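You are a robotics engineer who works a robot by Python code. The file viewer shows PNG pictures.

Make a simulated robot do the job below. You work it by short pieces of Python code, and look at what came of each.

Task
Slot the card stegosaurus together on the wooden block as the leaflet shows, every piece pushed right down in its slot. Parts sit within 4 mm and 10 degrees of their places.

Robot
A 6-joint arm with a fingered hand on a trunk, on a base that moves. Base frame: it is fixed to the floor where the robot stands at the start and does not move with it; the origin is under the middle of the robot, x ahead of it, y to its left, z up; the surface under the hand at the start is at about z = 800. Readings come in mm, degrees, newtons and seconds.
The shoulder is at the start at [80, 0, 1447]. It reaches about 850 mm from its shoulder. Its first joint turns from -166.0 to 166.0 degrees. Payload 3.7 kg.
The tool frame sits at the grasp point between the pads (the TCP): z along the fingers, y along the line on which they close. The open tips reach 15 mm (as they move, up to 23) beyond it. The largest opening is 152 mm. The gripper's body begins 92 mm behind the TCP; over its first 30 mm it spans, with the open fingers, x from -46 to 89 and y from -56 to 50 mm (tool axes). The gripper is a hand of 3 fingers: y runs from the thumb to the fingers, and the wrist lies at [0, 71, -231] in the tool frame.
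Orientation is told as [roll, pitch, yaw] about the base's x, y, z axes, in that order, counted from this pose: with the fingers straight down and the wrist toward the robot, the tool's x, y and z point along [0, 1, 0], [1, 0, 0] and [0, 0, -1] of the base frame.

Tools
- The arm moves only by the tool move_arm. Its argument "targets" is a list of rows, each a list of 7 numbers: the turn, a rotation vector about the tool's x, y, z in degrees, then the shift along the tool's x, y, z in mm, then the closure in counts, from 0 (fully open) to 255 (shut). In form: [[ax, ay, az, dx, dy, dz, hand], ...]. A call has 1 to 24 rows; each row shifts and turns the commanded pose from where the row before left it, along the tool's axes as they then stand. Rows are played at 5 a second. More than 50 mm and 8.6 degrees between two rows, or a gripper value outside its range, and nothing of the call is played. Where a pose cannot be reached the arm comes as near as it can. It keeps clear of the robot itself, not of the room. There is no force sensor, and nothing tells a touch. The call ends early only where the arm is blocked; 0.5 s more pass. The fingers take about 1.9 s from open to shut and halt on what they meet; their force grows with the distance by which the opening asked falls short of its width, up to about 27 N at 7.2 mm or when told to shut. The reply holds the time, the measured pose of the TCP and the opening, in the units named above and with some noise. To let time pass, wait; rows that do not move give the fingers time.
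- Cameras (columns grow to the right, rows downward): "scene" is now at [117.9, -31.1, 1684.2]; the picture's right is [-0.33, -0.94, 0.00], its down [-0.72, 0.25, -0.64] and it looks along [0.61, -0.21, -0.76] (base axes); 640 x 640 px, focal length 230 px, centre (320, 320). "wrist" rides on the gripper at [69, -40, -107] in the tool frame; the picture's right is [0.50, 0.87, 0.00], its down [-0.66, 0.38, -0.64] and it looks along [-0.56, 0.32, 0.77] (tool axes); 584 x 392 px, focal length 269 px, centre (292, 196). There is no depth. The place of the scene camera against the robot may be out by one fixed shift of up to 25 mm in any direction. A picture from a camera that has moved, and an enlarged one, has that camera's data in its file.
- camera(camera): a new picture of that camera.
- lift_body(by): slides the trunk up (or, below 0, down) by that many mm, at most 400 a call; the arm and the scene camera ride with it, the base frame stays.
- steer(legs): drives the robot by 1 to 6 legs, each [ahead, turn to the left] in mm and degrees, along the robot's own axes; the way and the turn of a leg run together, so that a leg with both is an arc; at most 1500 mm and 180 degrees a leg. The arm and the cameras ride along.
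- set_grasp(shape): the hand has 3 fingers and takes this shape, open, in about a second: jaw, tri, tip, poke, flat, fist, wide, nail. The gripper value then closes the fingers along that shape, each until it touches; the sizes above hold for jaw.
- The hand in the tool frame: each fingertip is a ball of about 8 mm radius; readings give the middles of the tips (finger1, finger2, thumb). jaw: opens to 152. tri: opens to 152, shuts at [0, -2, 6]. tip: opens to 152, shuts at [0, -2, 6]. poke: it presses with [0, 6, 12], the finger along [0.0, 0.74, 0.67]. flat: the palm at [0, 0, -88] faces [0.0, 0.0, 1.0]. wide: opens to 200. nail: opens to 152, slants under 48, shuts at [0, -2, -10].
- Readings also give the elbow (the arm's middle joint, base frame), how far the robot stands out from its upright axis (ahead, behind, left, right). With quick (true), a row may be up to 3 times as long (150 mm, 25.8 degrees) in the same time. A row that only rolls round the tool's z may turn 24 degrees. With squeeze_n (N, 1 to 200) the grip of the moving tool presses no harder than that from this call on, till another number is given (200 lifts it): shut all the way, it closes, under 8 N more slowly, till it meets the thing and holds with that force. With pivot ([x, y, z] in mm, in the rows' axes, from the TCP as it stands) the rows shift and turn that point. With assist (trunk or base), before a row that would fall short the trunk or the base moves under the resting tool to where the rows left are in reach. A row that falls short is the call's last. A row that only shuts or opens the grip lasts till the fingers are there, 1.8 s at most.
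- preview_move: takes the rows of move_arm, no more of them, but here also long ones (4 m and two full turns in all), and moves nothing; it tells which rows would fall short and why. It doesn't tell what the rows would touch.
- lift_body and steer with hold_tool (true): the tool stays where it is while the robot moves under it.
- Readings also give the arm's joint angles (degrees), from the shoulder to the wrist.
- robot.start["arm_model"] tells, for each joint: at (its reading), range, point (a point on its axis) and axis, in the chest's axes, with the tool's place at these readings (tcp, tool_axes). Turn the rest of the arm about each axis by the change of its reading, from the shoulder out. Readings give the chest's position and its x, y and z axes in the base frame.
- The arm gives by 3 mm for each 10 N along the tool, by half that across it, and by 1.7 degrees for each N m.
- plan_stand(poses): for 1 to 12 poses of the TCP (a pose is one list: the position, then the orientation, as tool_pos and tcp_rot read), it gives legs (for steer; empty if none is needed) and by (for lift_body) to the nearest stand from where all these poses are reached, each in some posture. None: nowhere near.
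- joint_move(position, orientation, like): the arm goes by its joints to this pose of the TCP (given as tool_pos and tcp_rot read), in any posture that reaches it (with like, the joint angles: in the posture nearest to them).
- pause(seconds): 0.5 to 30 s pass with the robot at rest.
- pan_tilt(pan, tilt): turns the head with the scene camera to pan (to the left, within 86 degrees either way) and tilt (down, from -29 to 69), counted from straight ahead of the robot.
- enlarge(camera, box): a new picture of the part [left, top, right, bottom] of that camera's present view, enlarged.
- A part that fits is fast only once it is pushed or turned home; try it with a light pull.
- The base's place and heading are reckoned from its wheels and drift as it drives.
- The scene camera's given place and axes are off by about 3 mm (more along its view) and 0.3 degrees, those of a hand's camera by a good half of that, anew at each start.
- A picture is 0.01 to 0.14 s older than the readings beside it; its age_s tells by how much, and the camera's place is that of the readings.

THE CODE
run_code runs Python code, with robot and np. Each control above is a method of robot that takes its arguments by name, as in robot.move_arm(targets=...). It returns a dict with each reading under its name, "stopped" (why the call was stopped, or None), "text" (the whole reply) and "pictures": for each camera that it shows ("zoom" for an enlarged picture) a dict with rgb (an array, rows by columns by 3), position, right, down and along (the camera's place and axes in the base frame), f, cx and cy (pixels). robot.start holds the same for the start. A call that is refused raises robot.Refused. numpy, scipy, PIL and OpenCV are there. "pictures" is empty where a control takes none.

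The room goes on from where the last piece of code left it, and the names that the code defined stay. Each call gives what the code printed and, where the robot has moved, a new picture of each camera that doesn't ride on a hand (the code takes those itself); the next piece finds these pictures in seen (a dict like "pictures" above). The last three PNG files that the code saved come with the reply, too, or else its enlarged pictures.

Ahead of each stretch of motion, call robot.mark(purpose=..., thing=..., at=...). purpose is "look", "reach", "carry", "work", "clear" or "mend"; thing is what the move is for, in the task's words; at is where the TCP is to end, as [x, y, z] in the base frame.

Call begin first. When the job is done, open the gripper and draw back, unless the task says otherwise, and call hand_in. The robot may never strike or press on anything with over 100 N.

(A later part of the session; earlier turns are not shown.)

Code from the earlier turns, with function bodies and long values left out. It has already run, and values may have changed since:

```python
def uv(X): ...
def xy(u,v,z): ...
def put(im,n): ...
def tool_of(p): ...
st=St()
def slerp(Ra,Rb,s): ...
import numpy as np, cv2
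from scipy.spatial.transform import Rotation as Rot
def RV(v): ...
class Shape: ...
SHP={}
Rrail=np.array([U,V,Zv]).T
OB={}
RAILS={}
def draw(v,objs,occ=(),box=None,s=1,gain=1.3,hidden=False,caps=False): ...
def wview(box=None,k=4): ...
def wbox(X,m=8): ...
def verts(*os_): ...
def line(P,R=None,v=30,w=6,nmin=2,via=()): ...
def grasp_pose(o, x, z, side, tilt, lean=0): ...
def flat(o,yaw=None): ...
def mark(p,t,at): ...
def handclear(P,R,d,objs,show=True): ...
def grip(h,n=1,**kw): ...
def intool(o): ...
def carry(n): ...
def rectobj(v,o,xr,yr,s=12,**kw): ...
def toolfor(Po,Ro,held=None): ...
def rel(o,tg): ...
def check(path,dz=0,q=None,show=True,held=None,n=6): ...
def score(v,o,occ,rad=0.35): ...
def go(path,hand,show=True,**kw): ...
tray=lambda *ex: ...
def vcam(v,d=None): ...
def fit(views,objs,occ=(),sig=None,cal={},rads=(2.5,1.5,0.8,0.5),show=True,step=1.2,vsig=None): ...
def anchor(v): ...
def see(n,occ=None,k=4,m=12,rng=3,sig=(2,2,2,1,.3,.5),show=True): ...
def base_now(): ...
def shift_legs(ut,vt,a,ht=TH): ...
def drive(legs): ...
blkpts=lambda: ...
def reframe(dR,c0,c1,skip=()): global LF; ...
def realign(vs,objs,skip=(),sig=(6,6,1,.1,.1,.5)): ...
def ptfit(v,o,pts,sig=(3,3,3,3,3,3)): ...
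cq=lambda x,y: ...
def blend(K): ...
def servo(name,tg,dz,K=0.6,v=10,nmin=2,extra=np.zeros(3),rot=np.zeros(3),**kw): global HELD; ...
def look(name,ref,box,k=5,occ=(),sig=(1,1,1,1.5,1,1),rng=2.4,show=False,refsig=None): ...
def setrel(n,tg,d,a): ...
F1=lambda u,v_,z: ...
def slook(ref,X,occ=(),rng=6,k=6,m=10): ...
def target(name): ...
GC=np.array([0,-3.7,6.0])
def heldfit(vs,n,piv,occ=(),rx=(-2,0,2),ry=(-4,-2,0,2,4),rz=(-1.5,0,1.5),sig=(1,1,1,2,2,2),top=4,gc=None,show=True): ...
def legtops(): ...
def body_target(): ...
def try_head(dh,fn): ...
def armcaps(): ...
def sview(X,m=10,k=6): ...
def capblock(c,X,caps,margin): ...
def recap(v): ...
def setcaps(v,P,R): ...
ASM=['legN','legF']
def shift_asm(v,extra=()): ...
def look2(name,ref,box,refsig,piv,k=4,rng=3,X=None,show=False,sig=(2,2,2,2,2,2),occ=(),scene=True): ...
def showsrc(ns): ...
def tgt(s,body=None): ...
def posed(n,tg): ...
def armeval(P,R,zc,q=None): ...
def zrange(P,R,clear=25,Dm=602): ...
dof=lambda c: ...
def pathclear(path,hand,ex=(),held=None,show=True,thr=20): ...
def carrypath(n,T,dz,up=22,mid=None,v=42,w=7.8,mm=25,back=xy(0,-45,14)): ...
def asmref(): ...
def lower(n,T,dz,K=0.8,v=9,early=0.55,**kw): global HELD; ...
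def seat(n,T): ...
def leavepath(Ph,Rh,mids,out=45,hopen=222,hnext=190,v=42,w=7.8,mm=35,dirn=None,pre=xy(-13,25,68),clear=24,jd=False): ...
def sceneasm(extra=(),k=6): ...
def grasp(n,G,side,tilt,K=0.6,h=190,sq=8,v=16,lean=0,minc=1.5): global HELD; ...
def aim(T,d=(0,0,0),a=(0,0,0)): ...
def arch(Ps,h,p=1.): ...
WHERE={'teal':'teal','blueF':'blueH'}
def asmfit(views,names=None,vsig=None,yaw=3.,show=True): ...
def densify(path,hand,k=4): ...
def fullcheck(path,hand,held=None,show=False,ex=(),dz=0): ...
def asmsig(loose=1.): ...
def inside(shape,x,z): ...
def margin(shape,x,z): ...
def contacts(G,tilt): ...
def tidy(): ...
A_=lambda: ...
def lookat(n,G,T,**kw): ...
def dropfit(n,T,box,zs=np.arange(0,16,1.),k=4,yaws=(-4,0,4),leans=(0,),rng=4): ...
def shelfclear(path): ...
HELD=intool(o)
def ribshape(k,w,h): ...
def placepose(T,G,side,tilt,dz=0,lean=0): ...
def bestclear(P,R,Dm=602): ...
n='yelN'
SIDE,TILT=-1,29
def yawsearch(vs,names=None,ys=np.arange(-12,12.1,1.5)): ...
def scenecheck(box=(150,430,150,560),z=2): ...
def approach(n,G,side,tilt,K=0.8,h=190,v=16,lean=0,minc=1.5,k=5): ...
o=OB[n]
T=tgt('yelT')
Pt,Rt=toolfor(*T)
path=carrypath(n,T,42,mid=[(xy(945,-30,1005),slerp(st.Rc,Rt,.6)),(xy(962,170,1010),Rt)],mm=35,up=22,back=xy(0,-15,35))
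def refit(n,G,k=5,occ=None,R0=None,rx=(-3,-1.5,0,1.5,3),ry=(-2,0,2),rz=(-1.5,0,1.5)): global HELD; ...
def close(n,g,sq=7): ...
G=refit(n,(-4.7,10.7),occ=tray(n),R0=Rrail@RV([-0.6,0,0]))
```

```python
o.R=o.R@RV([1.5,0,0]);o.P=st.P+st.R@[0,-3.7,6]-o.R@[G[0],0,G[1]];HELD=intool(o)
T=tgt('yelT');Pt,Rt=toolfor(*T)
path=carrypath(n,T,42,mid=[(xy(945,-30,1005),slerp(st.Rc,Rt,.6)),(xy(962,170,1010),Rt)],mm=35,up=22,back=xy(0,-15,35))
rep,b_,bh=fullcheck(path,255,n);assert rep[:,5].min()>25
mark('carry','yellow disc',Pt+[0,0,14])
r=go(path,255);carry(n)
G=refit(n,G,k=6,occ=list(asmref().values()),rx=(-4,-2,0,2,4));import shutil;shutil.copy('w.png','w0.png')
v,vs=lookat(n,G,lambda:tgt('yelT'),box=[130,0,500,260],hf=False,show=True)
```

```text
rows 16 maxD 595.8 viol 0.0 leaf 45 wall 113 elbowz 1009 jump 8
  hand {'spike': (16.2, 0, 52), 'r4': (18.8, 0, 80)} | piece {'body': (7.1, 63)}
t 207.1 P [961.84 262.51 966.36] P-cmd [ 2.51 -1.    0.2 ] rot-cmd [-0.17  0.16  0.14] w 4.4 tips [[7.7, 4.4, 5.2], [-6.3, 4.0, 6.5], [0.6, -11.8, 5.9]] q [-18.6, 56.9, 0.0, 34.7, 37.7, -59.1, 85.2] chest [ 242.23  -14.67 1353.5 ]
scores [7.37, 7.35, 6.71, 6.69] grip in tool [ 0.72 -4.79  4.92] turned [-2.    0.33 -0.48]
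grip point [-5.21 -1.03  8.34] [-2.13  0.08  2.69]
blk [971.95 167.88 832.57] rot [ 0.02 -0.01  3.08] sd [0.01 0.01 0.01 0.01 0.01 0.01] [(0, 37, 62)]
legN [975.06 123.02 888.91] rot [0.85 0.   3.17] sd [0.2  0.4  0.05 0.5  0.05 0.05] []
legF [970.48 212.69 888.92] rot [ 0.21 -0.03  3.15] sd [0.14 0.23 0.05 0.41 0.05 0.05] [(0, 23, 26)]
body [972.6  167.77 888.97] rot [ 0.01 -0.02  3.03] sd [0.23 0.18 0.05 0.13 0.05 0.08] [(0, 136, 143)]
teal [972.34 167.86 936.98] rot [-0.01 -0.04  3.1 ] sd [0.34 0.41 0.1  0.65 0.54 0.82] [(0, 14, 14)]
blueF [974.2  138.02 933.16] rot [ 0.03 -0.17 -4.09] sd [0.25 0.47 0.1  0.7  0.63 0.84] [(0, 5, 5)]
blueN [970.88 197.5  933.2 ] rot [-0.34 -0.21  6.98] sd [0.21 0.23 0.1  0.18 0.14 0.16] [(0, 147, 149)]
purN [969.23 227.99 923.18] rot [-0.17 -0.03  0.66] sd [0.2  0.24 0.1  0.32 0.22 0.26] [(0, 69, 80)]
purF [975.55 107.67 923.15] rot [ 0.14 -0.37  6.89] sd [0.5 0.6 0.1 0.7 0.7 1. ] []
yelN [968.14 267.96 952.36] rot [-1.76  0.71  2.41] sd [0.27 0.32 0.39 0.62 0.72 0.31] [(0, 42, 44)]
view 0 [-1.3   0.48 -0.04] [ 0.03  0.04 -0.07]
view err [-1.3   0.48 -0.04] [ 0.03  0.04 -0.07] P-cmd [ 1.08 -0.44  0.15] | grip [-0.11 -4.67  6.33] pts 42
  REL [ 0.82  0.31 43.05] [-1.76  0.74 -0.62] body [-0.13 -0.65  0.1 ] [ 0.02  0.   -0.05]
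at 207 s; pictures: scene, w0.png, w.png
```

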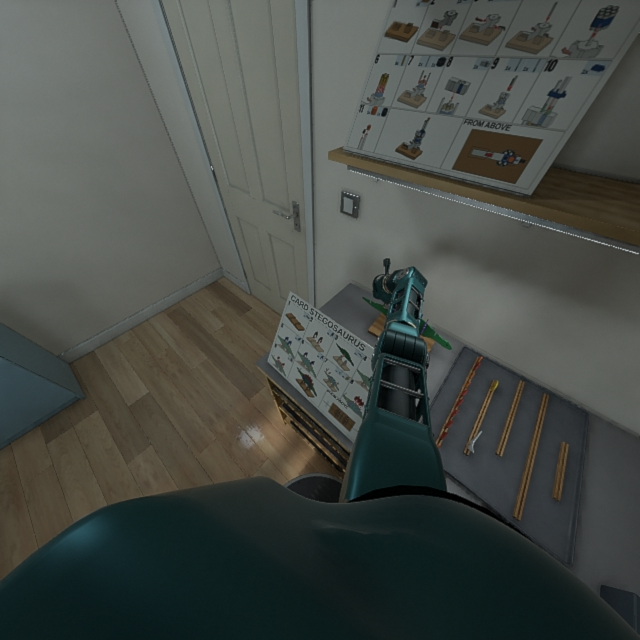

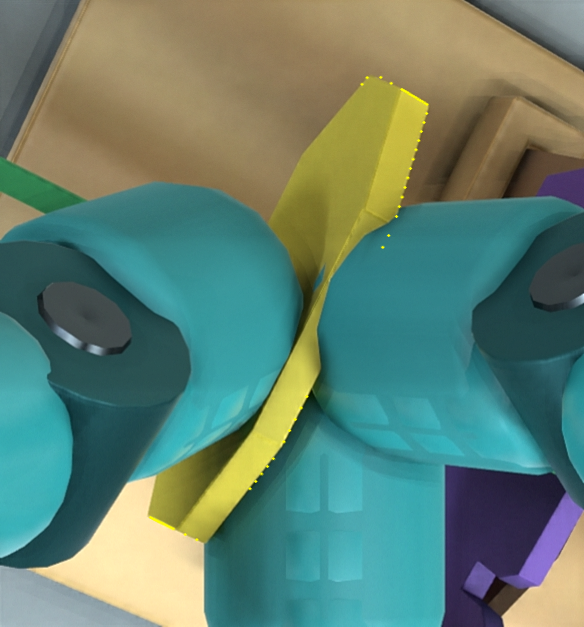

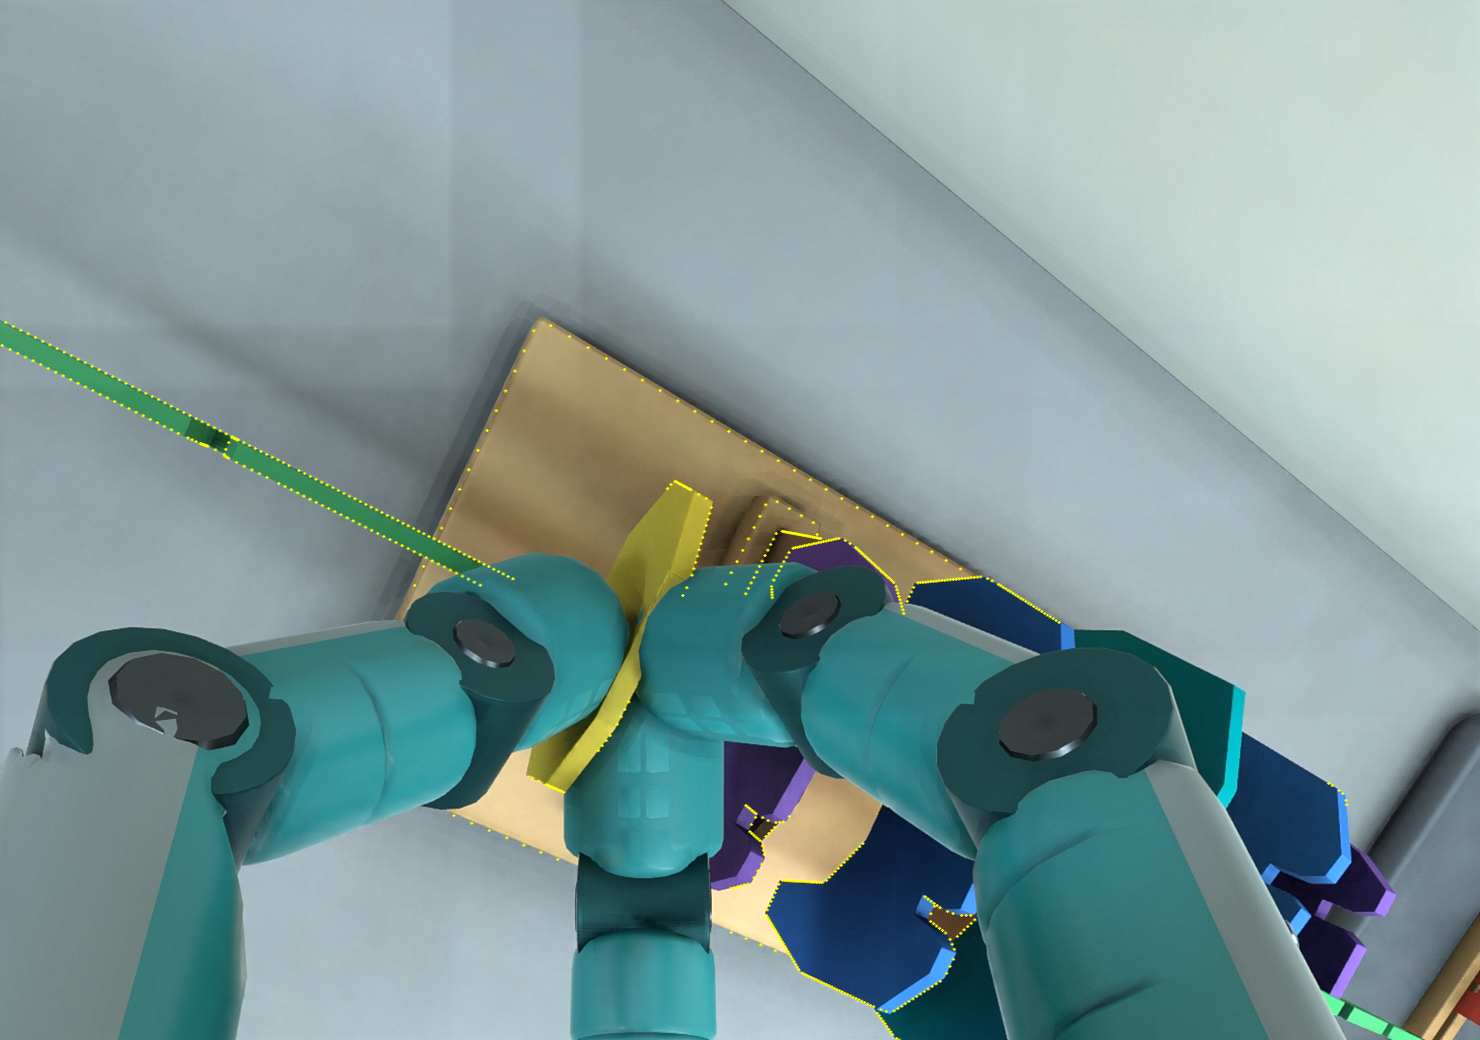

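```python
def symshape(half,**kw): return Shape(list(half)+[(-x,y) for x,y in half[::-1] if x!=0],**kw)
def discshape(yb,xb=15,crease=True): return symshape([(1.8,0),(1.8,yb+4),(3.4,yb),(xb,yb),(22.6,-6),(20.5,7.8),(10,16)],crease=crease)
v6=wview(wbox(verts(o),14),6);H0=HELD;st.P,st.R=v6['TP'].copy(),v6['TR'].copy();ims=[]
for yb,xb,cr in ((-17,15,True),(-18,15,True),(-18,14,True),(-19,14,True),(-18,15,False)):
    o.shape=discshape(yb,xb,cr);HELD=H0;carry(n)
    ms=fit([v6],{n:o},list(asmref().values()),{'*':[1.5,1.5,1.5,2.5,2.5,2.5]},rads=(1.2,.8,.5,.3),show=True,step=0.6)
    print(yb,xb,round(score(v6,o,[]),2),'grip',o.R.T@(st.P+st.R@GC-o.P));ims.append(draw(v6,[o],gain=1.4))
put(np.hstack(ims[:3]),'w.png')
```

```text
yelN [969.53 267.52 952.36] rot [-1.17  0.56  2.18] sd [0.03 0.06 0.2  0.15 0.31 0.17] [(0, 165, 190)]
-17 15 5.41 grip [-5.19 -1.04  8.71]
yelN [969.53 267.44 952.37] rot [-1.46  0.49  2.31] sd [0.03 0.06 0.2  0.14 0.29 0.17] [(0, 172, 194)]
-18 15 5.42 grip [-5.18 -1.    8.71]
yelN [969.55 267.46 952.36] rot [-1.37  0.39  2.44] sd [0.04 0.06 0.23 0.13 0.32 0.17] [(0, 146, 169)]
-18 14 5.61 grip [-5.19 -0.99  8.72]
yelN [969.61 267.41 952.73] rot [-1.77  0.13  2.85] sd [0.03 0.05 0.19 0.12 0.28 0.13] [(0, 174, 198)]
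-19 14 5.48 grip [-5.21 -0.95  8.38]
yelN [969.57 267.49 952.49] rot [-1.59  1.2   2.28] sd [0.04 0.06 0.22 0.15 0.46 0.17] [(0, 118, 121)]
-18 15 6.08 grip [-5.33 -1.06  8.52]
at 207 s; pictures: w.png
```

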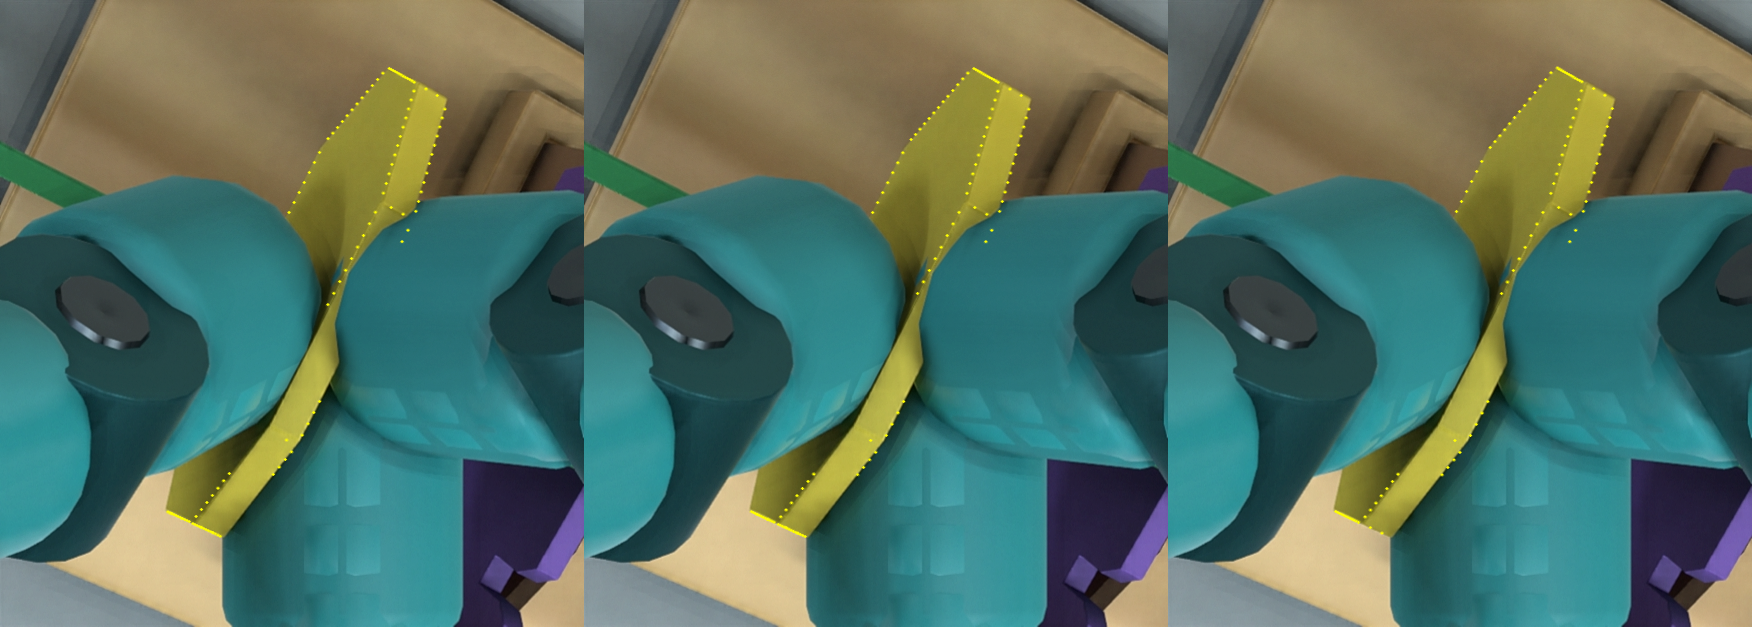

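```python
ims=[]
for half in ([(15,-18),(23,-6),(21,8),(10,16)],[(14,-18),(23,-6),(21,8),(10,16)],[(15,-18),(23,-6),(21,8),(10.2,16.3)],[(15,-18),(23,-5),(21,8),(10,16)]):
    yb=half[0][1];o.shape=symshape([(1.8,0),(1.8,yb+4),(3.4,yb)]+half,crease=True);HELD=H0;carry(n);o.P=o.P+(o.P-vcam(v6)[0])*0.018
    ms=fit([v6],{n:o},list(asmref().values()),{'*':[1.5,1.5,1.5,2.5,2.5,2.5]},rads=(1.2,.8,.5,.3),show=True,step=0.6)
    print(half,round(score(v6,o,[],0.2),2),'grip',o.R.T@(st.P+st.R@GC-o.P));ims.append(draw(v6,[o],gain=1.4))
put(np.hstack(ims[:3]),'w.png')
```

```text
yelN [969.59 266.68 949.42] rot [-1.17  0.97  2.58] sd [0.03 0.05 0.2  0.13 0.3  0.13] [(0, 147, 155)]
[(15, -18), (23, -6), (21, 8), (10, 16)] 5.62 grip [-5.33 -0.22 11.63]
yelN [969.59 266.7  949.41] rot [-1.03  0.88  2.64] sd [0.03 0.05 0.2  0.14 0.31 0.13] [(0, 144, 153)]
[(14, -18), (23, -6), (21, 8), (10, 16)] 5.63 grip [-5.32 -0.21 11.64]
yelN [969.58 266.71 949.4 ] rot [-1.28  0.83  2.59] sd [0.03 0.05 0.2  0.13 0.34 0.14] [(0, 149, 156)]
[(15, -18), (23, -6), (21, 8), (10.2, 16.3)] 5.62 grip [-5.3  -0.27 11.67]
yelN [969.59 266.63 949.17] rot [-1.06  0.95  2.65] sd [0.03 0.05 0.2  0.13 0.32 0.13] [(0, 165, 174)]
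[(15, -18), (23, -5), (21, 8), (10, 16)] 5.25 grip [-5.33 -0.15 11.88]
at 207 s; pictures: w.png
```

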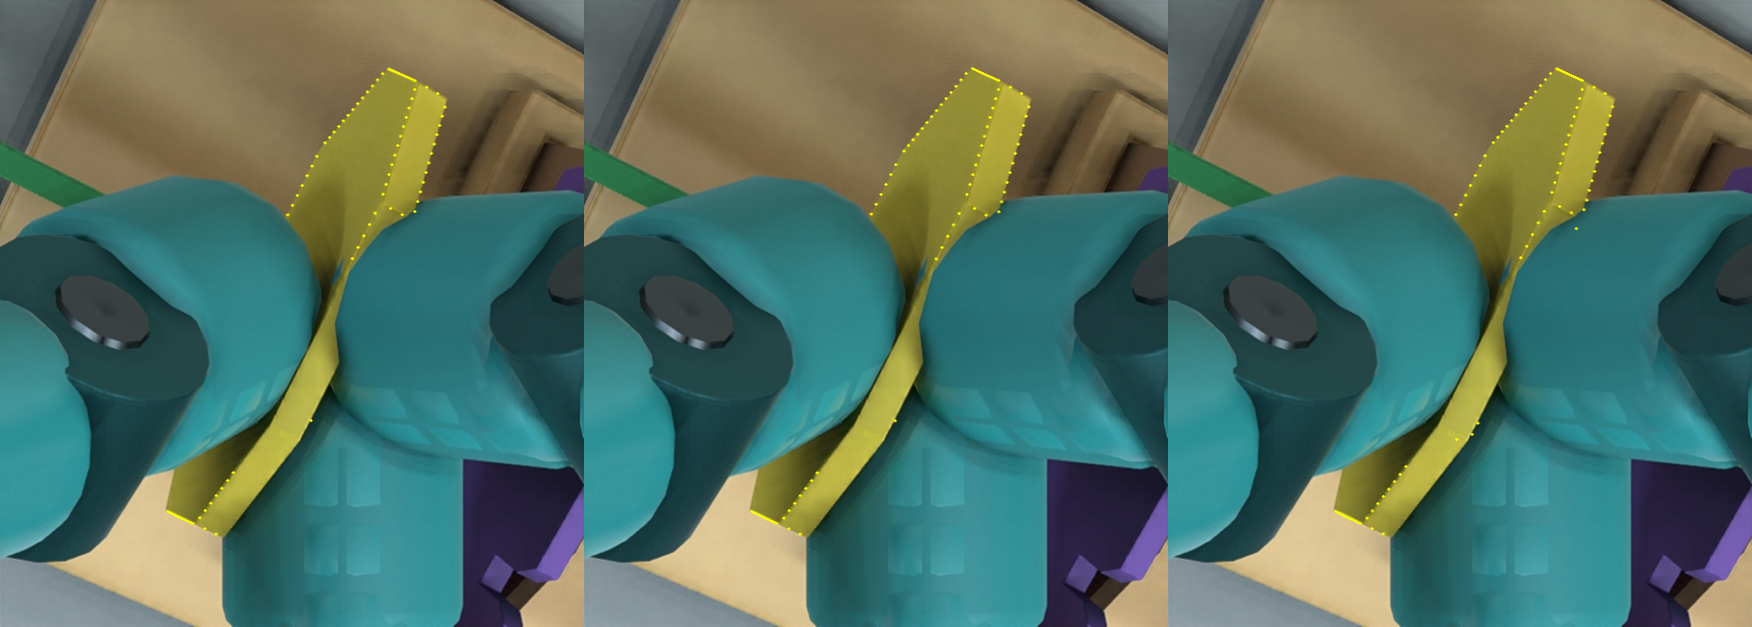

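```python
for xb in (15,16,17):
    o.shape=symshape([(1.8,0),(1.8,-12),(3.4,-16),(xb,-16),(23,-6),(21,8),(10,16)],crease=True)
    fit([v6],{n:o},list(asmref().values()),{'*':[1.5,1.5,1.5,2.5,2.5,2.5]},rads=(.8,.5,.3),show=True,step=0.6);print(xb,round(score(v6,o,[],0.2),2),'grip',o.R.T@(st.P+st.R@GC-o.P))
SHP['yellow']=o.shape=OB['yelF'].shape=symshape([(1.8,0),(1.8,-12),(3.4,-16),(16,-16),(23,-6),(21,8),(10,16)],crease=True)
fit([v6],{n:o},list(asmref().values()),{'*':[1.5,1.5,1.5,2.5,2.5,2.5]},rads=(.8,.5,.3),show=False,step=0.6);HELD=intool(o);G=(-5.3,11.5)
v,vs=lookat(n,G,lambda:tgt('yelT'),box=[100,60,520,280],hf=False,k=5)
oo={k:OB[k] for k in ASM}
for dz in (11,12,13,14,20):
    P2,R2=toolfor(*aim(tgt('yelT'),(0,0,dz)));e=armeval(P2,R2,st.chest[2]);print(dz,e and np.round(e[:3]),handclear(P2,R2,8,oo),handclear(P2,R2,dof(228),oo))
```

```text
yelN [969.57 266.8  949.41] rot [-0.33  1.11  2.46] sd [0.03 0.05 0.18 0.16 0.29 0.13] [(0, 172, 176)]
15 5.37 grip [-5.34 -0.18 11.63]
yelN [969.57 266.81 949.42] rot [-0.1   1.12  2.34] sd [0.03 0.06 0.18 0.16 0.29 0.14] [(0, 165, 174)]
16 5.24 grip [-5.34 -0.16 11.62]
yelN [969.57 266.82 949.42] rot [-0.07  1.11  2.39] sd [0.03 0.06 0.18 0.16 0.3  0.14] [(0, 148, 175)]
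17 4.92 grip [-5.34 -0.16 11.62]
view err [-0.77  0.28 -0.25] [0.02 0.32 0.02] P-cmd [ 1.04 -0.68 -0.02] | grip [-0.01 -3.85  6.12] pts 83
  REL [ 0.79 -0.38 39.86] [-0.5   1.23 -0.84] body [-0.34 -0.37  0.1 ] [0.28 0.   0.04]
11 [604.  24.  54.] {'body': (-1.5, 0), 'purN': (11.2, 42)} {'body': (1.6, 0), 'purN': (9.1, 39)}
12 [603.  24.  54.] {'body': (-0.6, 0), 'purN': (11.4, 42)} {'body': (2.3, 0), 'purN': (9.2, 39)}
13 [603.  25.  53.] {'body': (0.3, 0), 'purN': (11.7, 42)} {'body': (3.2, 0), 'purN': (9.4, 39)}
14 [603.  25.  53.] {'body': (1.3, 0), 'purN': (11.8, 41)} {'body': (4.0, 0), 'purN': (9.5, 39)}
20 [601.  28.  53.] {'body': (4.9, 30), 'purN': (13.9, 39)} {'body': (8.2, 30), 'purN': (10.9, 38)}
at 207 s; pictures: none, as the robot has not moved
```

```python
lower(n,tgt('yelT'),21,K=0.7,early=0.35,v=7)
v,vs=lookat(n,G,lambda:tgt('yelT'),box=[60,60,520,280],hf=False,k=5)
```

```text
rows 5 maxD 600.3 viol 0.0 leaf 53 wall 114 elbowz 1104 jump 2
t 208.5 P [960.53 260.39 948.02] P-cmd [ 1.35 -2.5   0.94] rot-cmd [ 0.11  0.16 -0.07] w 4.5 tips [[6.6, 4.2, 5.4], [-6.3, 4.0, 6.5], [0.6, -11.8, 5.9]] q [-18.2, 56.5, 0.0, 30.9, 40.9, -55.9, 80.1] chest [ 242.13  -14.69 1353.5 ]
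view err [-0.78  0.94 -0.84] [0.05 0.16 0.06] P-cmd [ 0.25 -1.46  0.08] | grip [-0.1  -3.93  6.07] pts 71
  REL [ 0.04 -1.44 21.17] [-0.59 -0.74  0.56] body [-0.37 -0.37  0.1 ] [ 0.18  0.01 -0.1 ]
at 208 s; pictures: scene
```

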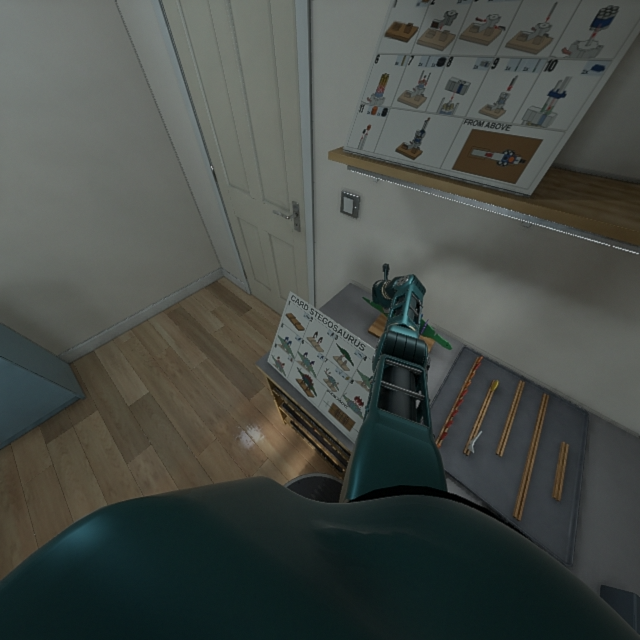

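```python
_put=put
def put(im,n):
    if im.shape[1]>1600 or im.shape[0]>1300:
        s=min(1600/im.shape[1],1300/im.shape[0]);im=cv2.resize(im,None,fx=s,fy=s,interpolation=cv2.INTER_AREA)
    _put(im,n)
def enter(n,T,dz,K=0.75,hand=None,step=3.):
    """first row lines up, the rest goes straight down"""
    global HELD
    HELD=intool(OB[n]);blend(K);Pt,Rt=toolfor(*T);up=T[1][:,2];z0=(st.Pc-Pt)@up;z1=z0-min(1.,(z0-dz)/3)
    m=max(2,int(np.ceil((z1-dz)/step)));path=[(Pt+up*z1,Rt)]+[(Pt+up*z,Rt) for z in np.linspace(z1,dz,m+1)[1:]]
    rep,_=check(path,show=False);assert rep[:,5].min()>10 and rep[:,4].max()==0 and rep[:,3].max()<607
    r=go(path,st.hand);assert r is not None;carry(n);return r
mark('work','yellow disc: into its slot',toolfor(*aim(tgt('yelT'),(0,0,13.5)))[0])
enter(n,aim(tgt('yelT'),a=(-0.3,-0.5,0.3)),13.8)
v,vs=lookat(n,G,lambda:tgt('yelT'),box=[60,60,520,280],hf=False,k=5)
```

```text
rows 4 maxD 603.9 viol 0.0 leaf 55 wall 115 elbowz 1113 jump 1
t 209.8 P [959.36 260.95 941.32] P-cmd [ 0.14 -1.94  1.52] rot-cmd [ 0.   -0.24  0.21] w 4.4 tips [[7.3, 3.6, 4.8], [-6.3, 4.0, 6.5], [0.6, -11.8, 5.9]] q [-18.2, 57.0, 0.0, 28.3, 42.3, -54.4, 78.4] chest [ 242.03  -14.71 1353.5 ]
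view err [-0.49  1.49 -0.88] [0.13 0.31 0.03] P-cmd [-1.02 -0.15  0.58] | grip [-0.13 -3.91  6.21] pts 81
  REL [-1.07  0.08 14.28] [ 0.09 -0.82  0.55] body [-0.37 -0.37  0.1 ] [ 0.18  0.01 -0.1 ]
at 210 s; pictures: scene, w.png
```

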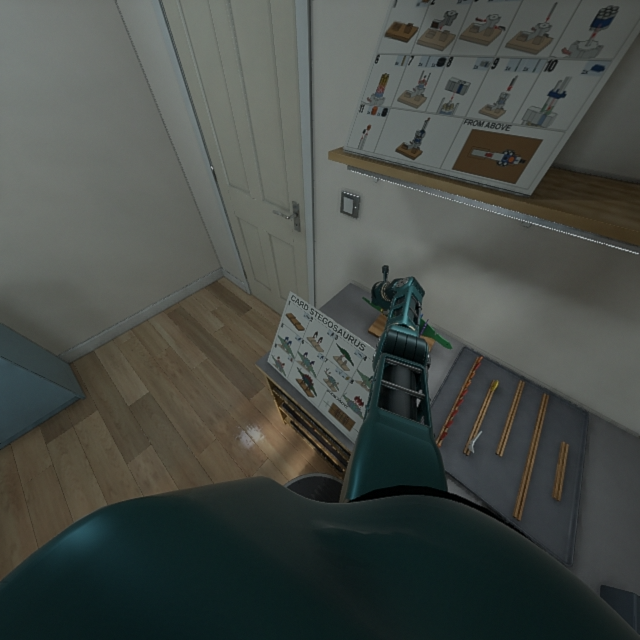

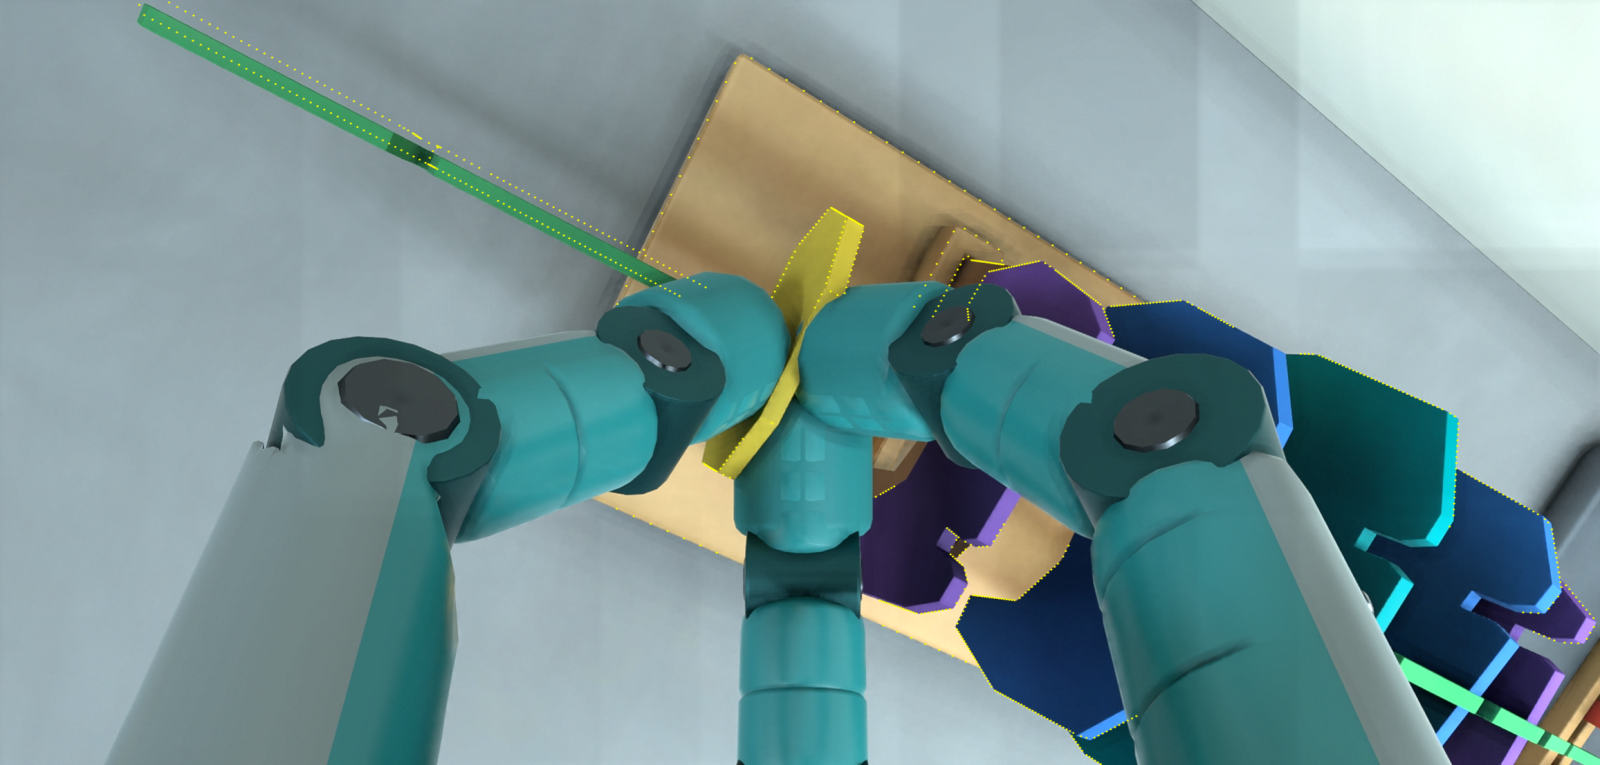

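```python
def bodysearch(v,occ,loose=1.5):
    b=OB['body'];T0=target('body');d0,a0=rel(b,T0);c=[];allo=list(asmref().values())+list(occ)
    for dy in np.arange(-1.5,1.6,.5):
        for yaw in (-.8,-.4,0,.4,.8):
            for roll in (-1.5,0,1.5):
                b.P,b.R=aim(T0,(d0[0],dy,0.1),(roll,0,yaw));c.append((score(v,b,allo,0.5),dy,yaw,roll))
    s,dy,yaw,roll=max(c);b.P,b.R=aim(T0,(d0[0],dy,0.1),(roll,0,yaw))
bodysearch(v,[o])
fit([v],{**asmref(),n:o},(),{**asmsig(1.5),n:[.3]*6},rads=(1.,.6,.4),vsig=[[2,2,2,.25,.25,.35]],show=False)
print('body',*rel(OB['body'],target('body')),'disc',*rel(o,tgt('yelT')));put(draw(v,[o]+list(asmref().values()),gain=1.5),'w.png')
```

```text
body [-0.72 -0.49  0.1 ] [-0.39  0.01  0.29] disc [-0.24  0.43 14.31] [ 0.1  -0.28  0.12]
at 210 s; pictures: w.png
```

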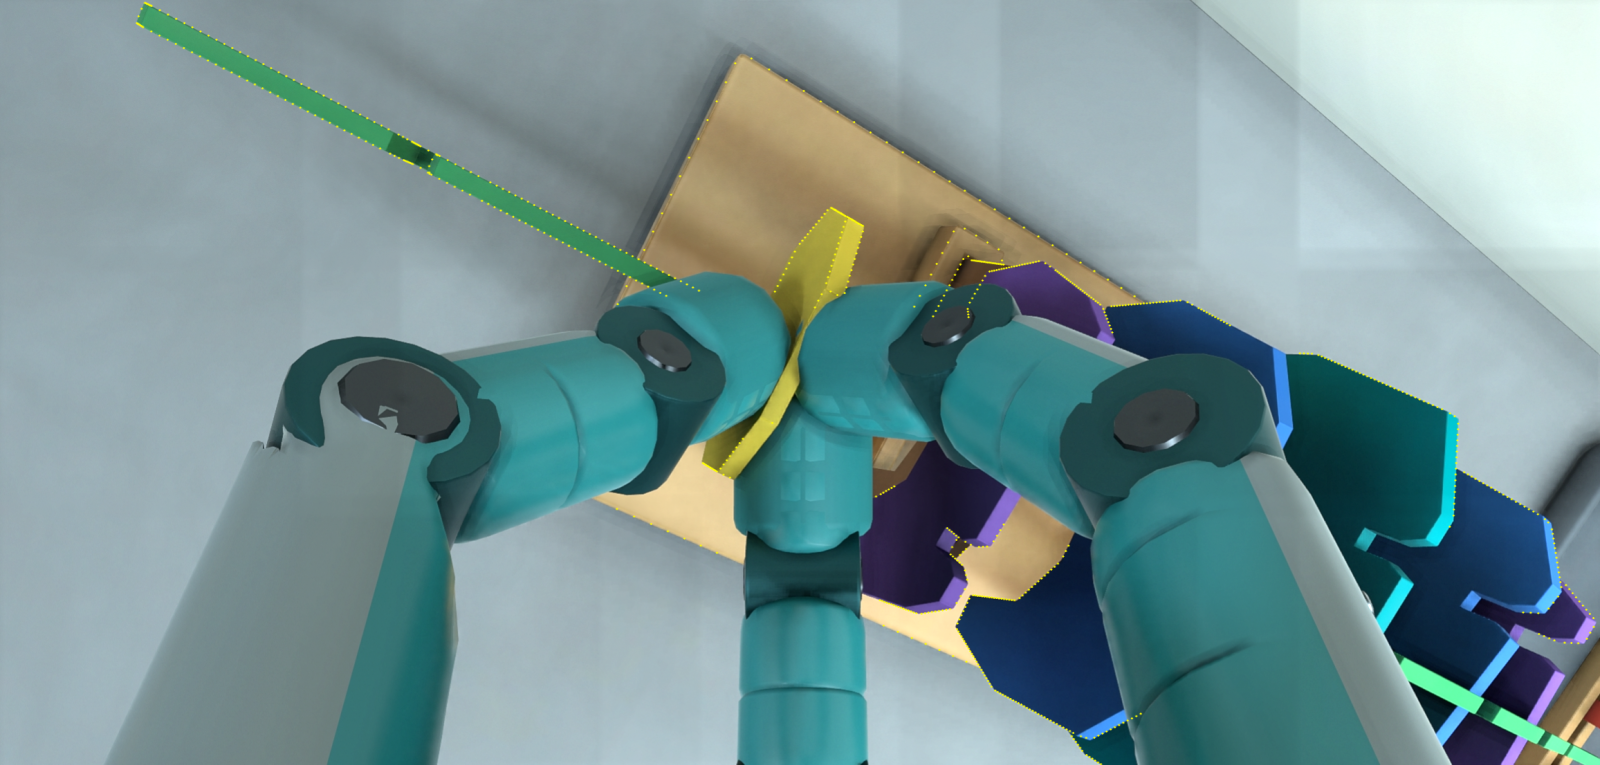

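```python
mark('clear','yellow disc',st.Pc+[0,0,50]);r=grip(224)
WHERE['yelN']='yelT'
v=dropfit(n,lambda:tgt('yelT'),[60,60,520,280],k=4,yaws=(-6,-3,0,3,6))
```

```text
t 211.0 P [957.48 259.66 940.83] P-cmd [-1.74 -3.22  1.02] rot-cmd [ 0.02 -0.06  0.17] w 18.5 tips [[14.6, 7.9, 5.7], [-14.6, 9.0, 6.3], [-0.2, -18.5, 5.5]] q [-18.2, 57.0, 0.0, 28.2, 42.3, -54.4, 78.4] chest [ 242.13  -14.69 1353.5 ]
scores [5.5, 5.5, 5.5, 5.5] yelN [ 0.06  0.58 -0.75] [ 0.29  0.4  -4.24]
at 211 s; pictures: scene, w.png
```

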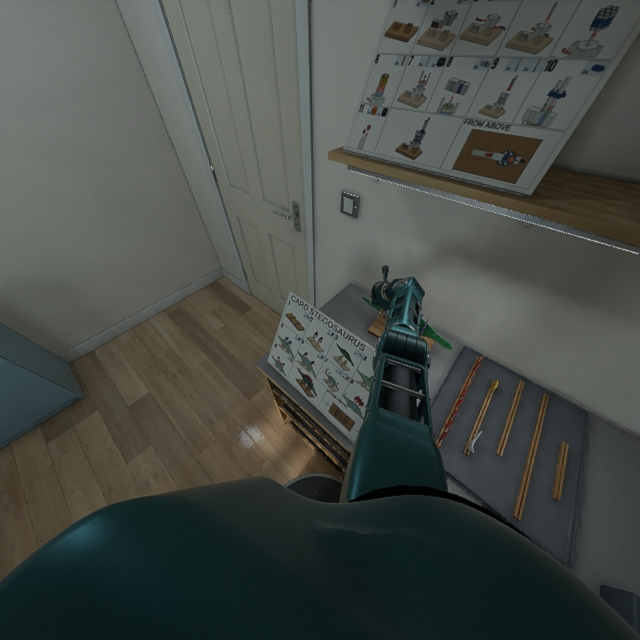

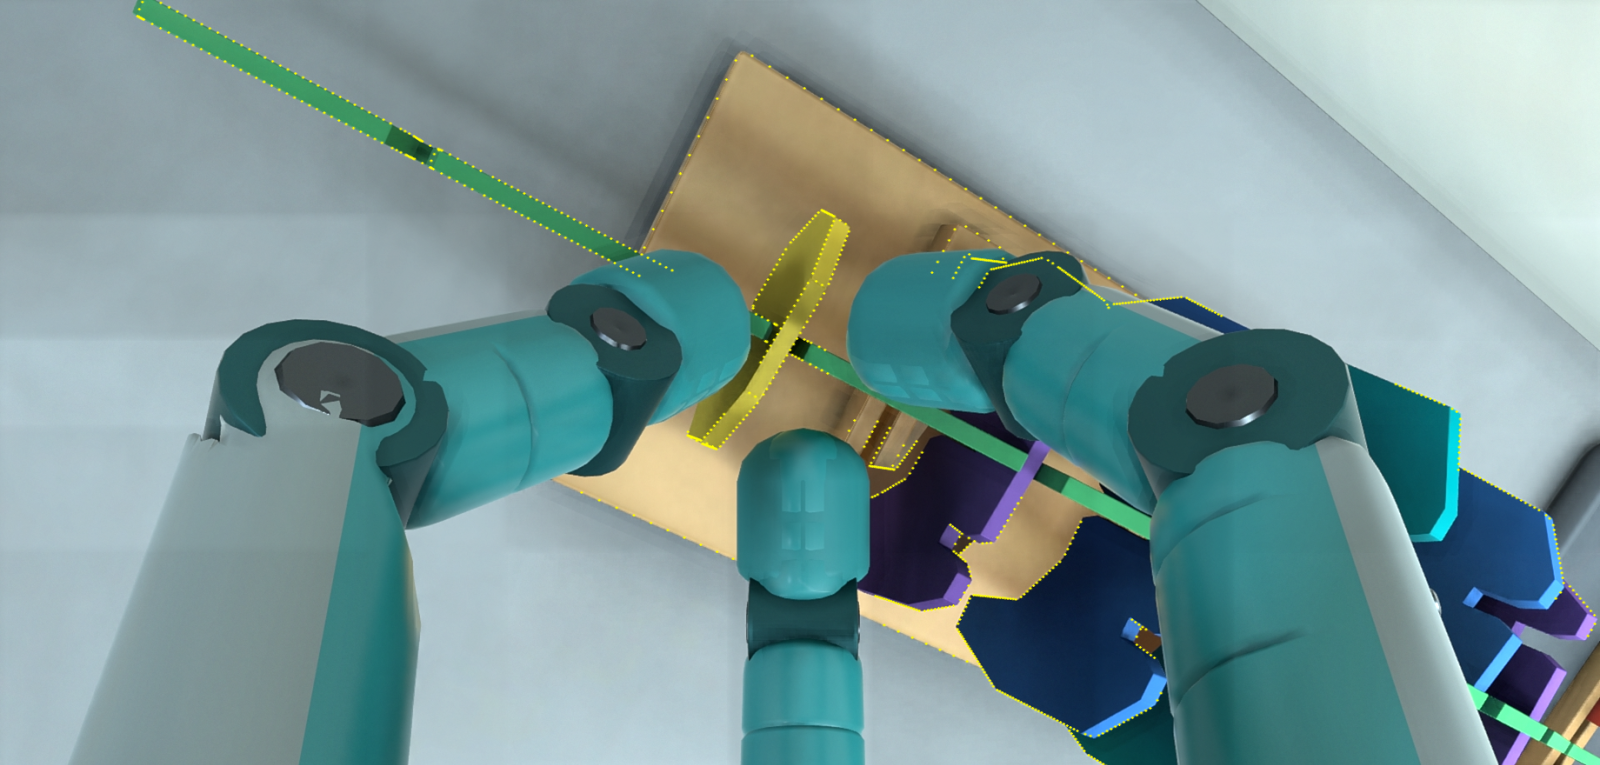

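```python
ASM.append('yelN');tidy()
OB['yelF'].P=OB['yelF'].P+[0,0,-1.6]
n='spike';G=(-7,8.5);SIDE,TILT=-1,33
Pg,Rg_=grasp_pose(flat(OB[n]),*G,SIDE,TILT);Ph=Pg+xy(-8,0,46)
path,hs=leavepath(Ph,Rg_,[(xy(962,150,1005),st.Rc),(xy(935,-10,1000),slerp(st.Rc,Rg_,.5))],out=50,hopen=224,dirn=xy(0,-.1,1),pre=xy(15,30,40))
rep,b_,_=fullcheck(path[1:],hs[1:],show=True);print(hs,[uv(p[0]).round().tolist() for p in path[:5]])
print(handclear(Pg,Rg_,dof(190),OB),np.round(armeval(Pg,Rg_,1353)[:4]))
```

```text
u v z  D viol leaf wall elbowz | joints
   [959, 262, 953, 599, 0, 54, 115, 1108, -18, 56, 33, 40, -57, 82]
   [960, 217, 995, 574, 0, 48, 114, 1084, -14, 51, 52, 38, -71, 88]
   [959, 136, 1004, 555, 0, 45, 115, 1066, -6, 48, 62, 41, -80, 86]
   [946, 56, 1002, 535, 0, 68, 130, 1046, 2, 43, 70, 43, -87, 83]
   [921, -19, 994, 516, 0, 107, 156, 1026, 11, 38, 78, 46, -93, 79]
   [861, -67, 967, 479, 0, 115, 217, 988, 18, 28, 90, 49, -99, 76]
   [800, -113, 940, 452, 0, 127, 279, 963, 27, 20, 98, 51, -103, 71]
   [745, -161, 906, 448, 0, 169, 334, 948, 37, 14, 99, 53, -107, 61]
   [731, -185, 876, 469, 0, 194, 348, 946, 42, 13, 93, 52, -106, 53]
   [731, -185, 876, 469, 0, 194, 348, 946, 42, 13, 93, 52, -106, 53]
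  rows 17 maxD 598.9 viol 0.0 leaf 43 wall 113 elbowz 946 jump 10
  hand {'spike': (6.9, 65, 30), 'yelN': (7.1, 0, 30), 'body': (7.3, 0, 0), 'purN': (9.0, 4, 31)} | piece 
[224, 224, 190, 190, 190, 190, 190, 190, 190, 190, 190, 190, 190, 190, 190, 190, 190, 190] [[959.0, 263.0, 940.0], [959.0, 262.0, 953.0], [959.0, 253.0, 979.0], [960.0, 217.0, 995.0], [961.0, 176.0, 1001.0]]
{'floor': (1.1, 0), 'r1': (6.6, 80), 'spike': (8.0, 0)} [503.  16. 196. 945.]
at 211 s; pictures: none, as the robot has not moved
```

```python
o=OB['spike'];vs=sview(list(verts(o))+list(verts(OB['r1'],OB['r3'],OB['o1'])),m=14)
put(cv2.resize(np.hstack([draw(vs,[],gain=1.5),draw(vs,[o,OB['r1'],OB['r2'],OB['r3'],OB['o1']],tray(),gain=1.5)]),None,fx=1.3,fy=1.3,interpolation=cv2.INTER_CUBIC),'s.png')
print({k:r_.shape.t for k,r_ in RAILS.items()},o.shape.ymin,uv(o.P))
```

```text
{'r1R': 5, 'r1L': 5, 'r2R': 5, 'r2L': 5, 'r3R': 5, 'r3L': 5, 'r4R': 5, 'r4L': 5, 'r5R': 5, 'r5L': 5} -5 [ 748.93 -181.67  816.13]
at 211 s; pictures: s.png
```

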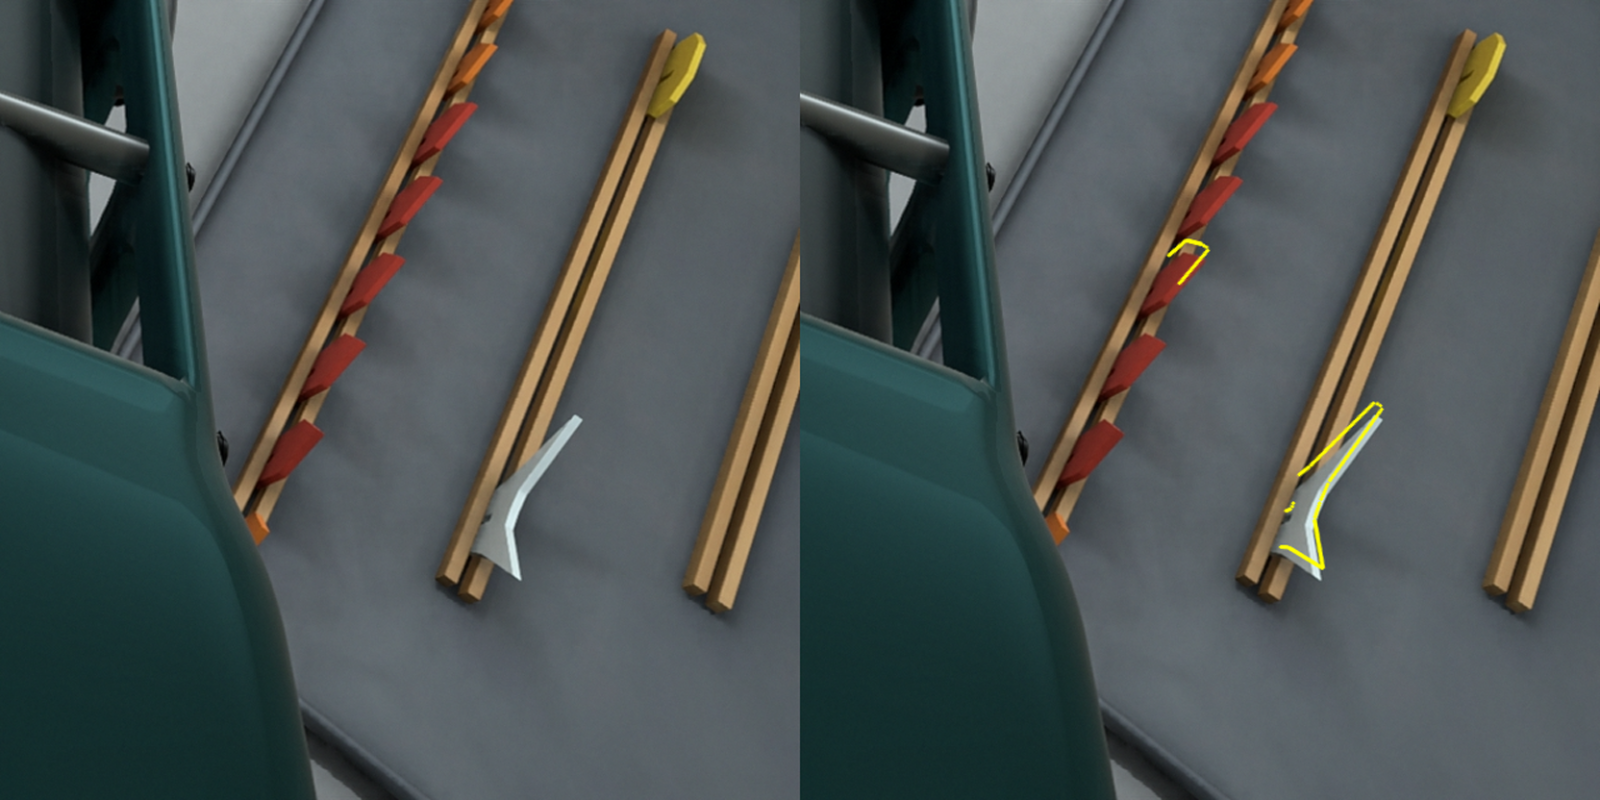

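```python
G=(-9,9.3);Pg,Rg_=grasp_pose(flat(OB[n]),*G,SIDE,TILT);Ph=Pg+xy(-4,0,50)
path,hs=leavepath(Ph,Rg_,[(xy(962,150,1005),st.Rc),(xy(935,-10,1000),slerp(st.Rc,Rg_,.5))],out=56,hopen=224,dirn=xy(0,-.05,1),pre=xy(15,30,45))
rep,b_,_=fullcheck(path[1:],hs[1:]);assert rep[:,4].max()==0 and min(c[0] for c in b_.values())>5
mark('reach','white spike',Pg);r=go(path[1:],hs[1:])
v=see(n,rng=6,k=5,sig=(3,3,3,1,.3,.5))
put(np.hstack([draw(v,[],gain=1.2),draw(v,[OB[n]],tray(),gain=1.2)]),'w.png')
```

```text
rows 17 maxD 599.1 viol 0.0 leaf 43 wall 113 elbowz 947 jump 10
  hand {'yelN': (7.0, 0, 30), 'body': (7.3, 0, 0), 'spike': (10.0, 67, 30), 'purN': (10.4, 0, 39)} | piece 
t 215.0 P [ 732.78 -190.44  878.41] P-cmd [ 0.12 -5.06 -2.05] rot-cmd [-0.06  0.12  0.04] w 38.1 tips [[24.6, 13.6, 5.9], [-23.5, 14.0, 6.4], [-0.3, -28.0, 5.6]] q [42.2, 14.4, 0.0, 92.2, 52.3, -106.7, 52.6] chest [ 241.96  -14.83 1353.5 ]
spike [ 747.98 -184.46  812.99] rot [0.03 0.01 0.04] sd [0.12 0.12 0.73 0.1  0.27 0.14] [(0, 152, 154)]
at 215 s; pictures: scene, w.png
```

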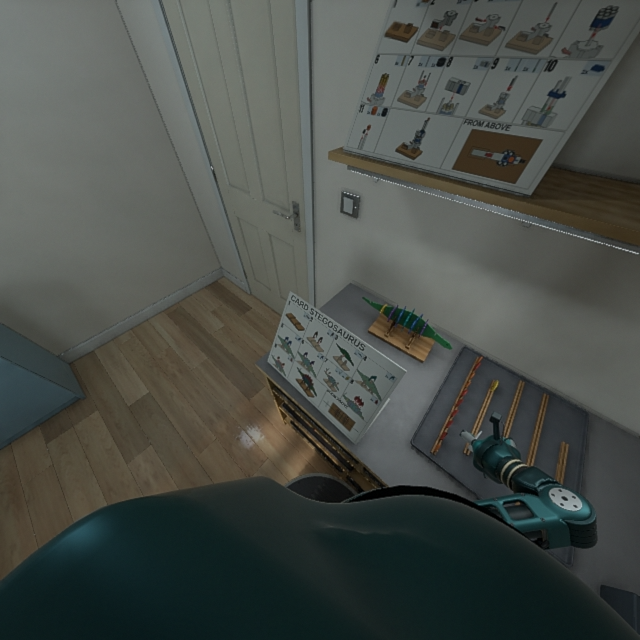

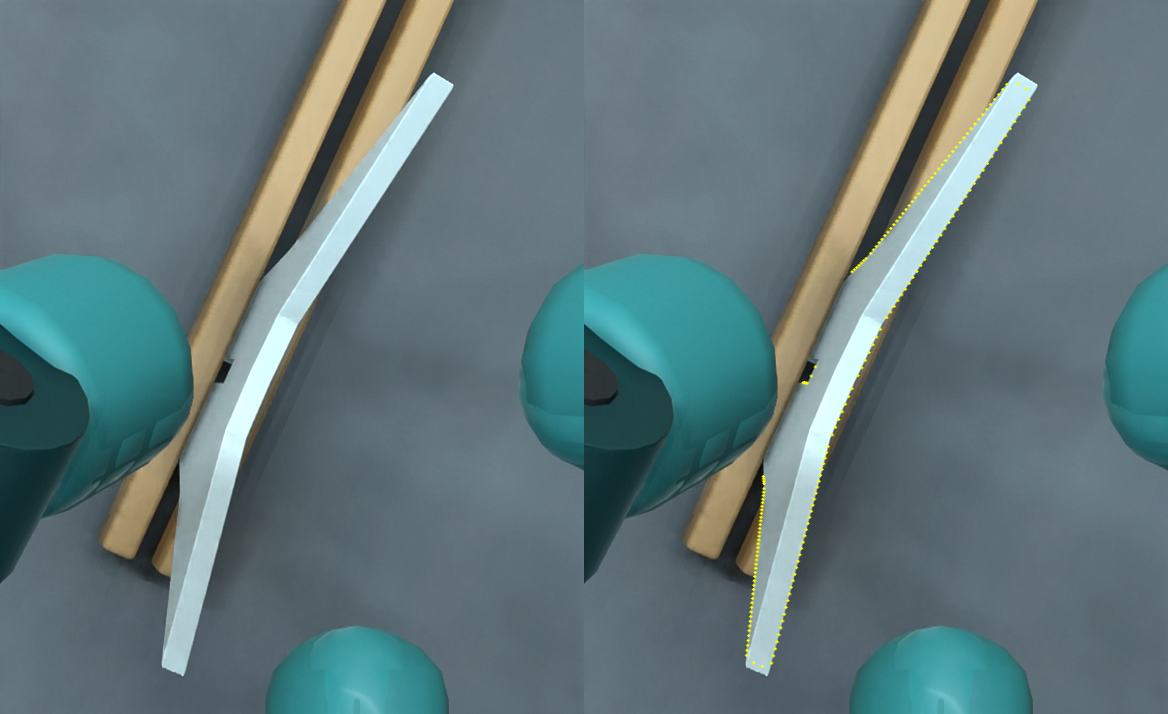

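```python
v=wview(wbox(verts(o),14),6);cam=vcam(v)[0];ray_=o.P-cam
o.P=cam+ray_*(814-cam[2])/ray_[2];o.R=Rrail.copy();print(uv(o.P))
im=rectobj(v,o,(-45,45),(-10,50),14,gain=1.2,grid=5)
p=(o.shape.p-[-45,50])*[14,-14];cv2.polylines(im,[np.round(p*16).astype(np.int32)],True,(255,0,0),1,cv2.LINE_AA,4);put(im,'r.png')
```

```text
[ 747.9  -184.28  814.  ]
at 215 s; pictures: r.png
```

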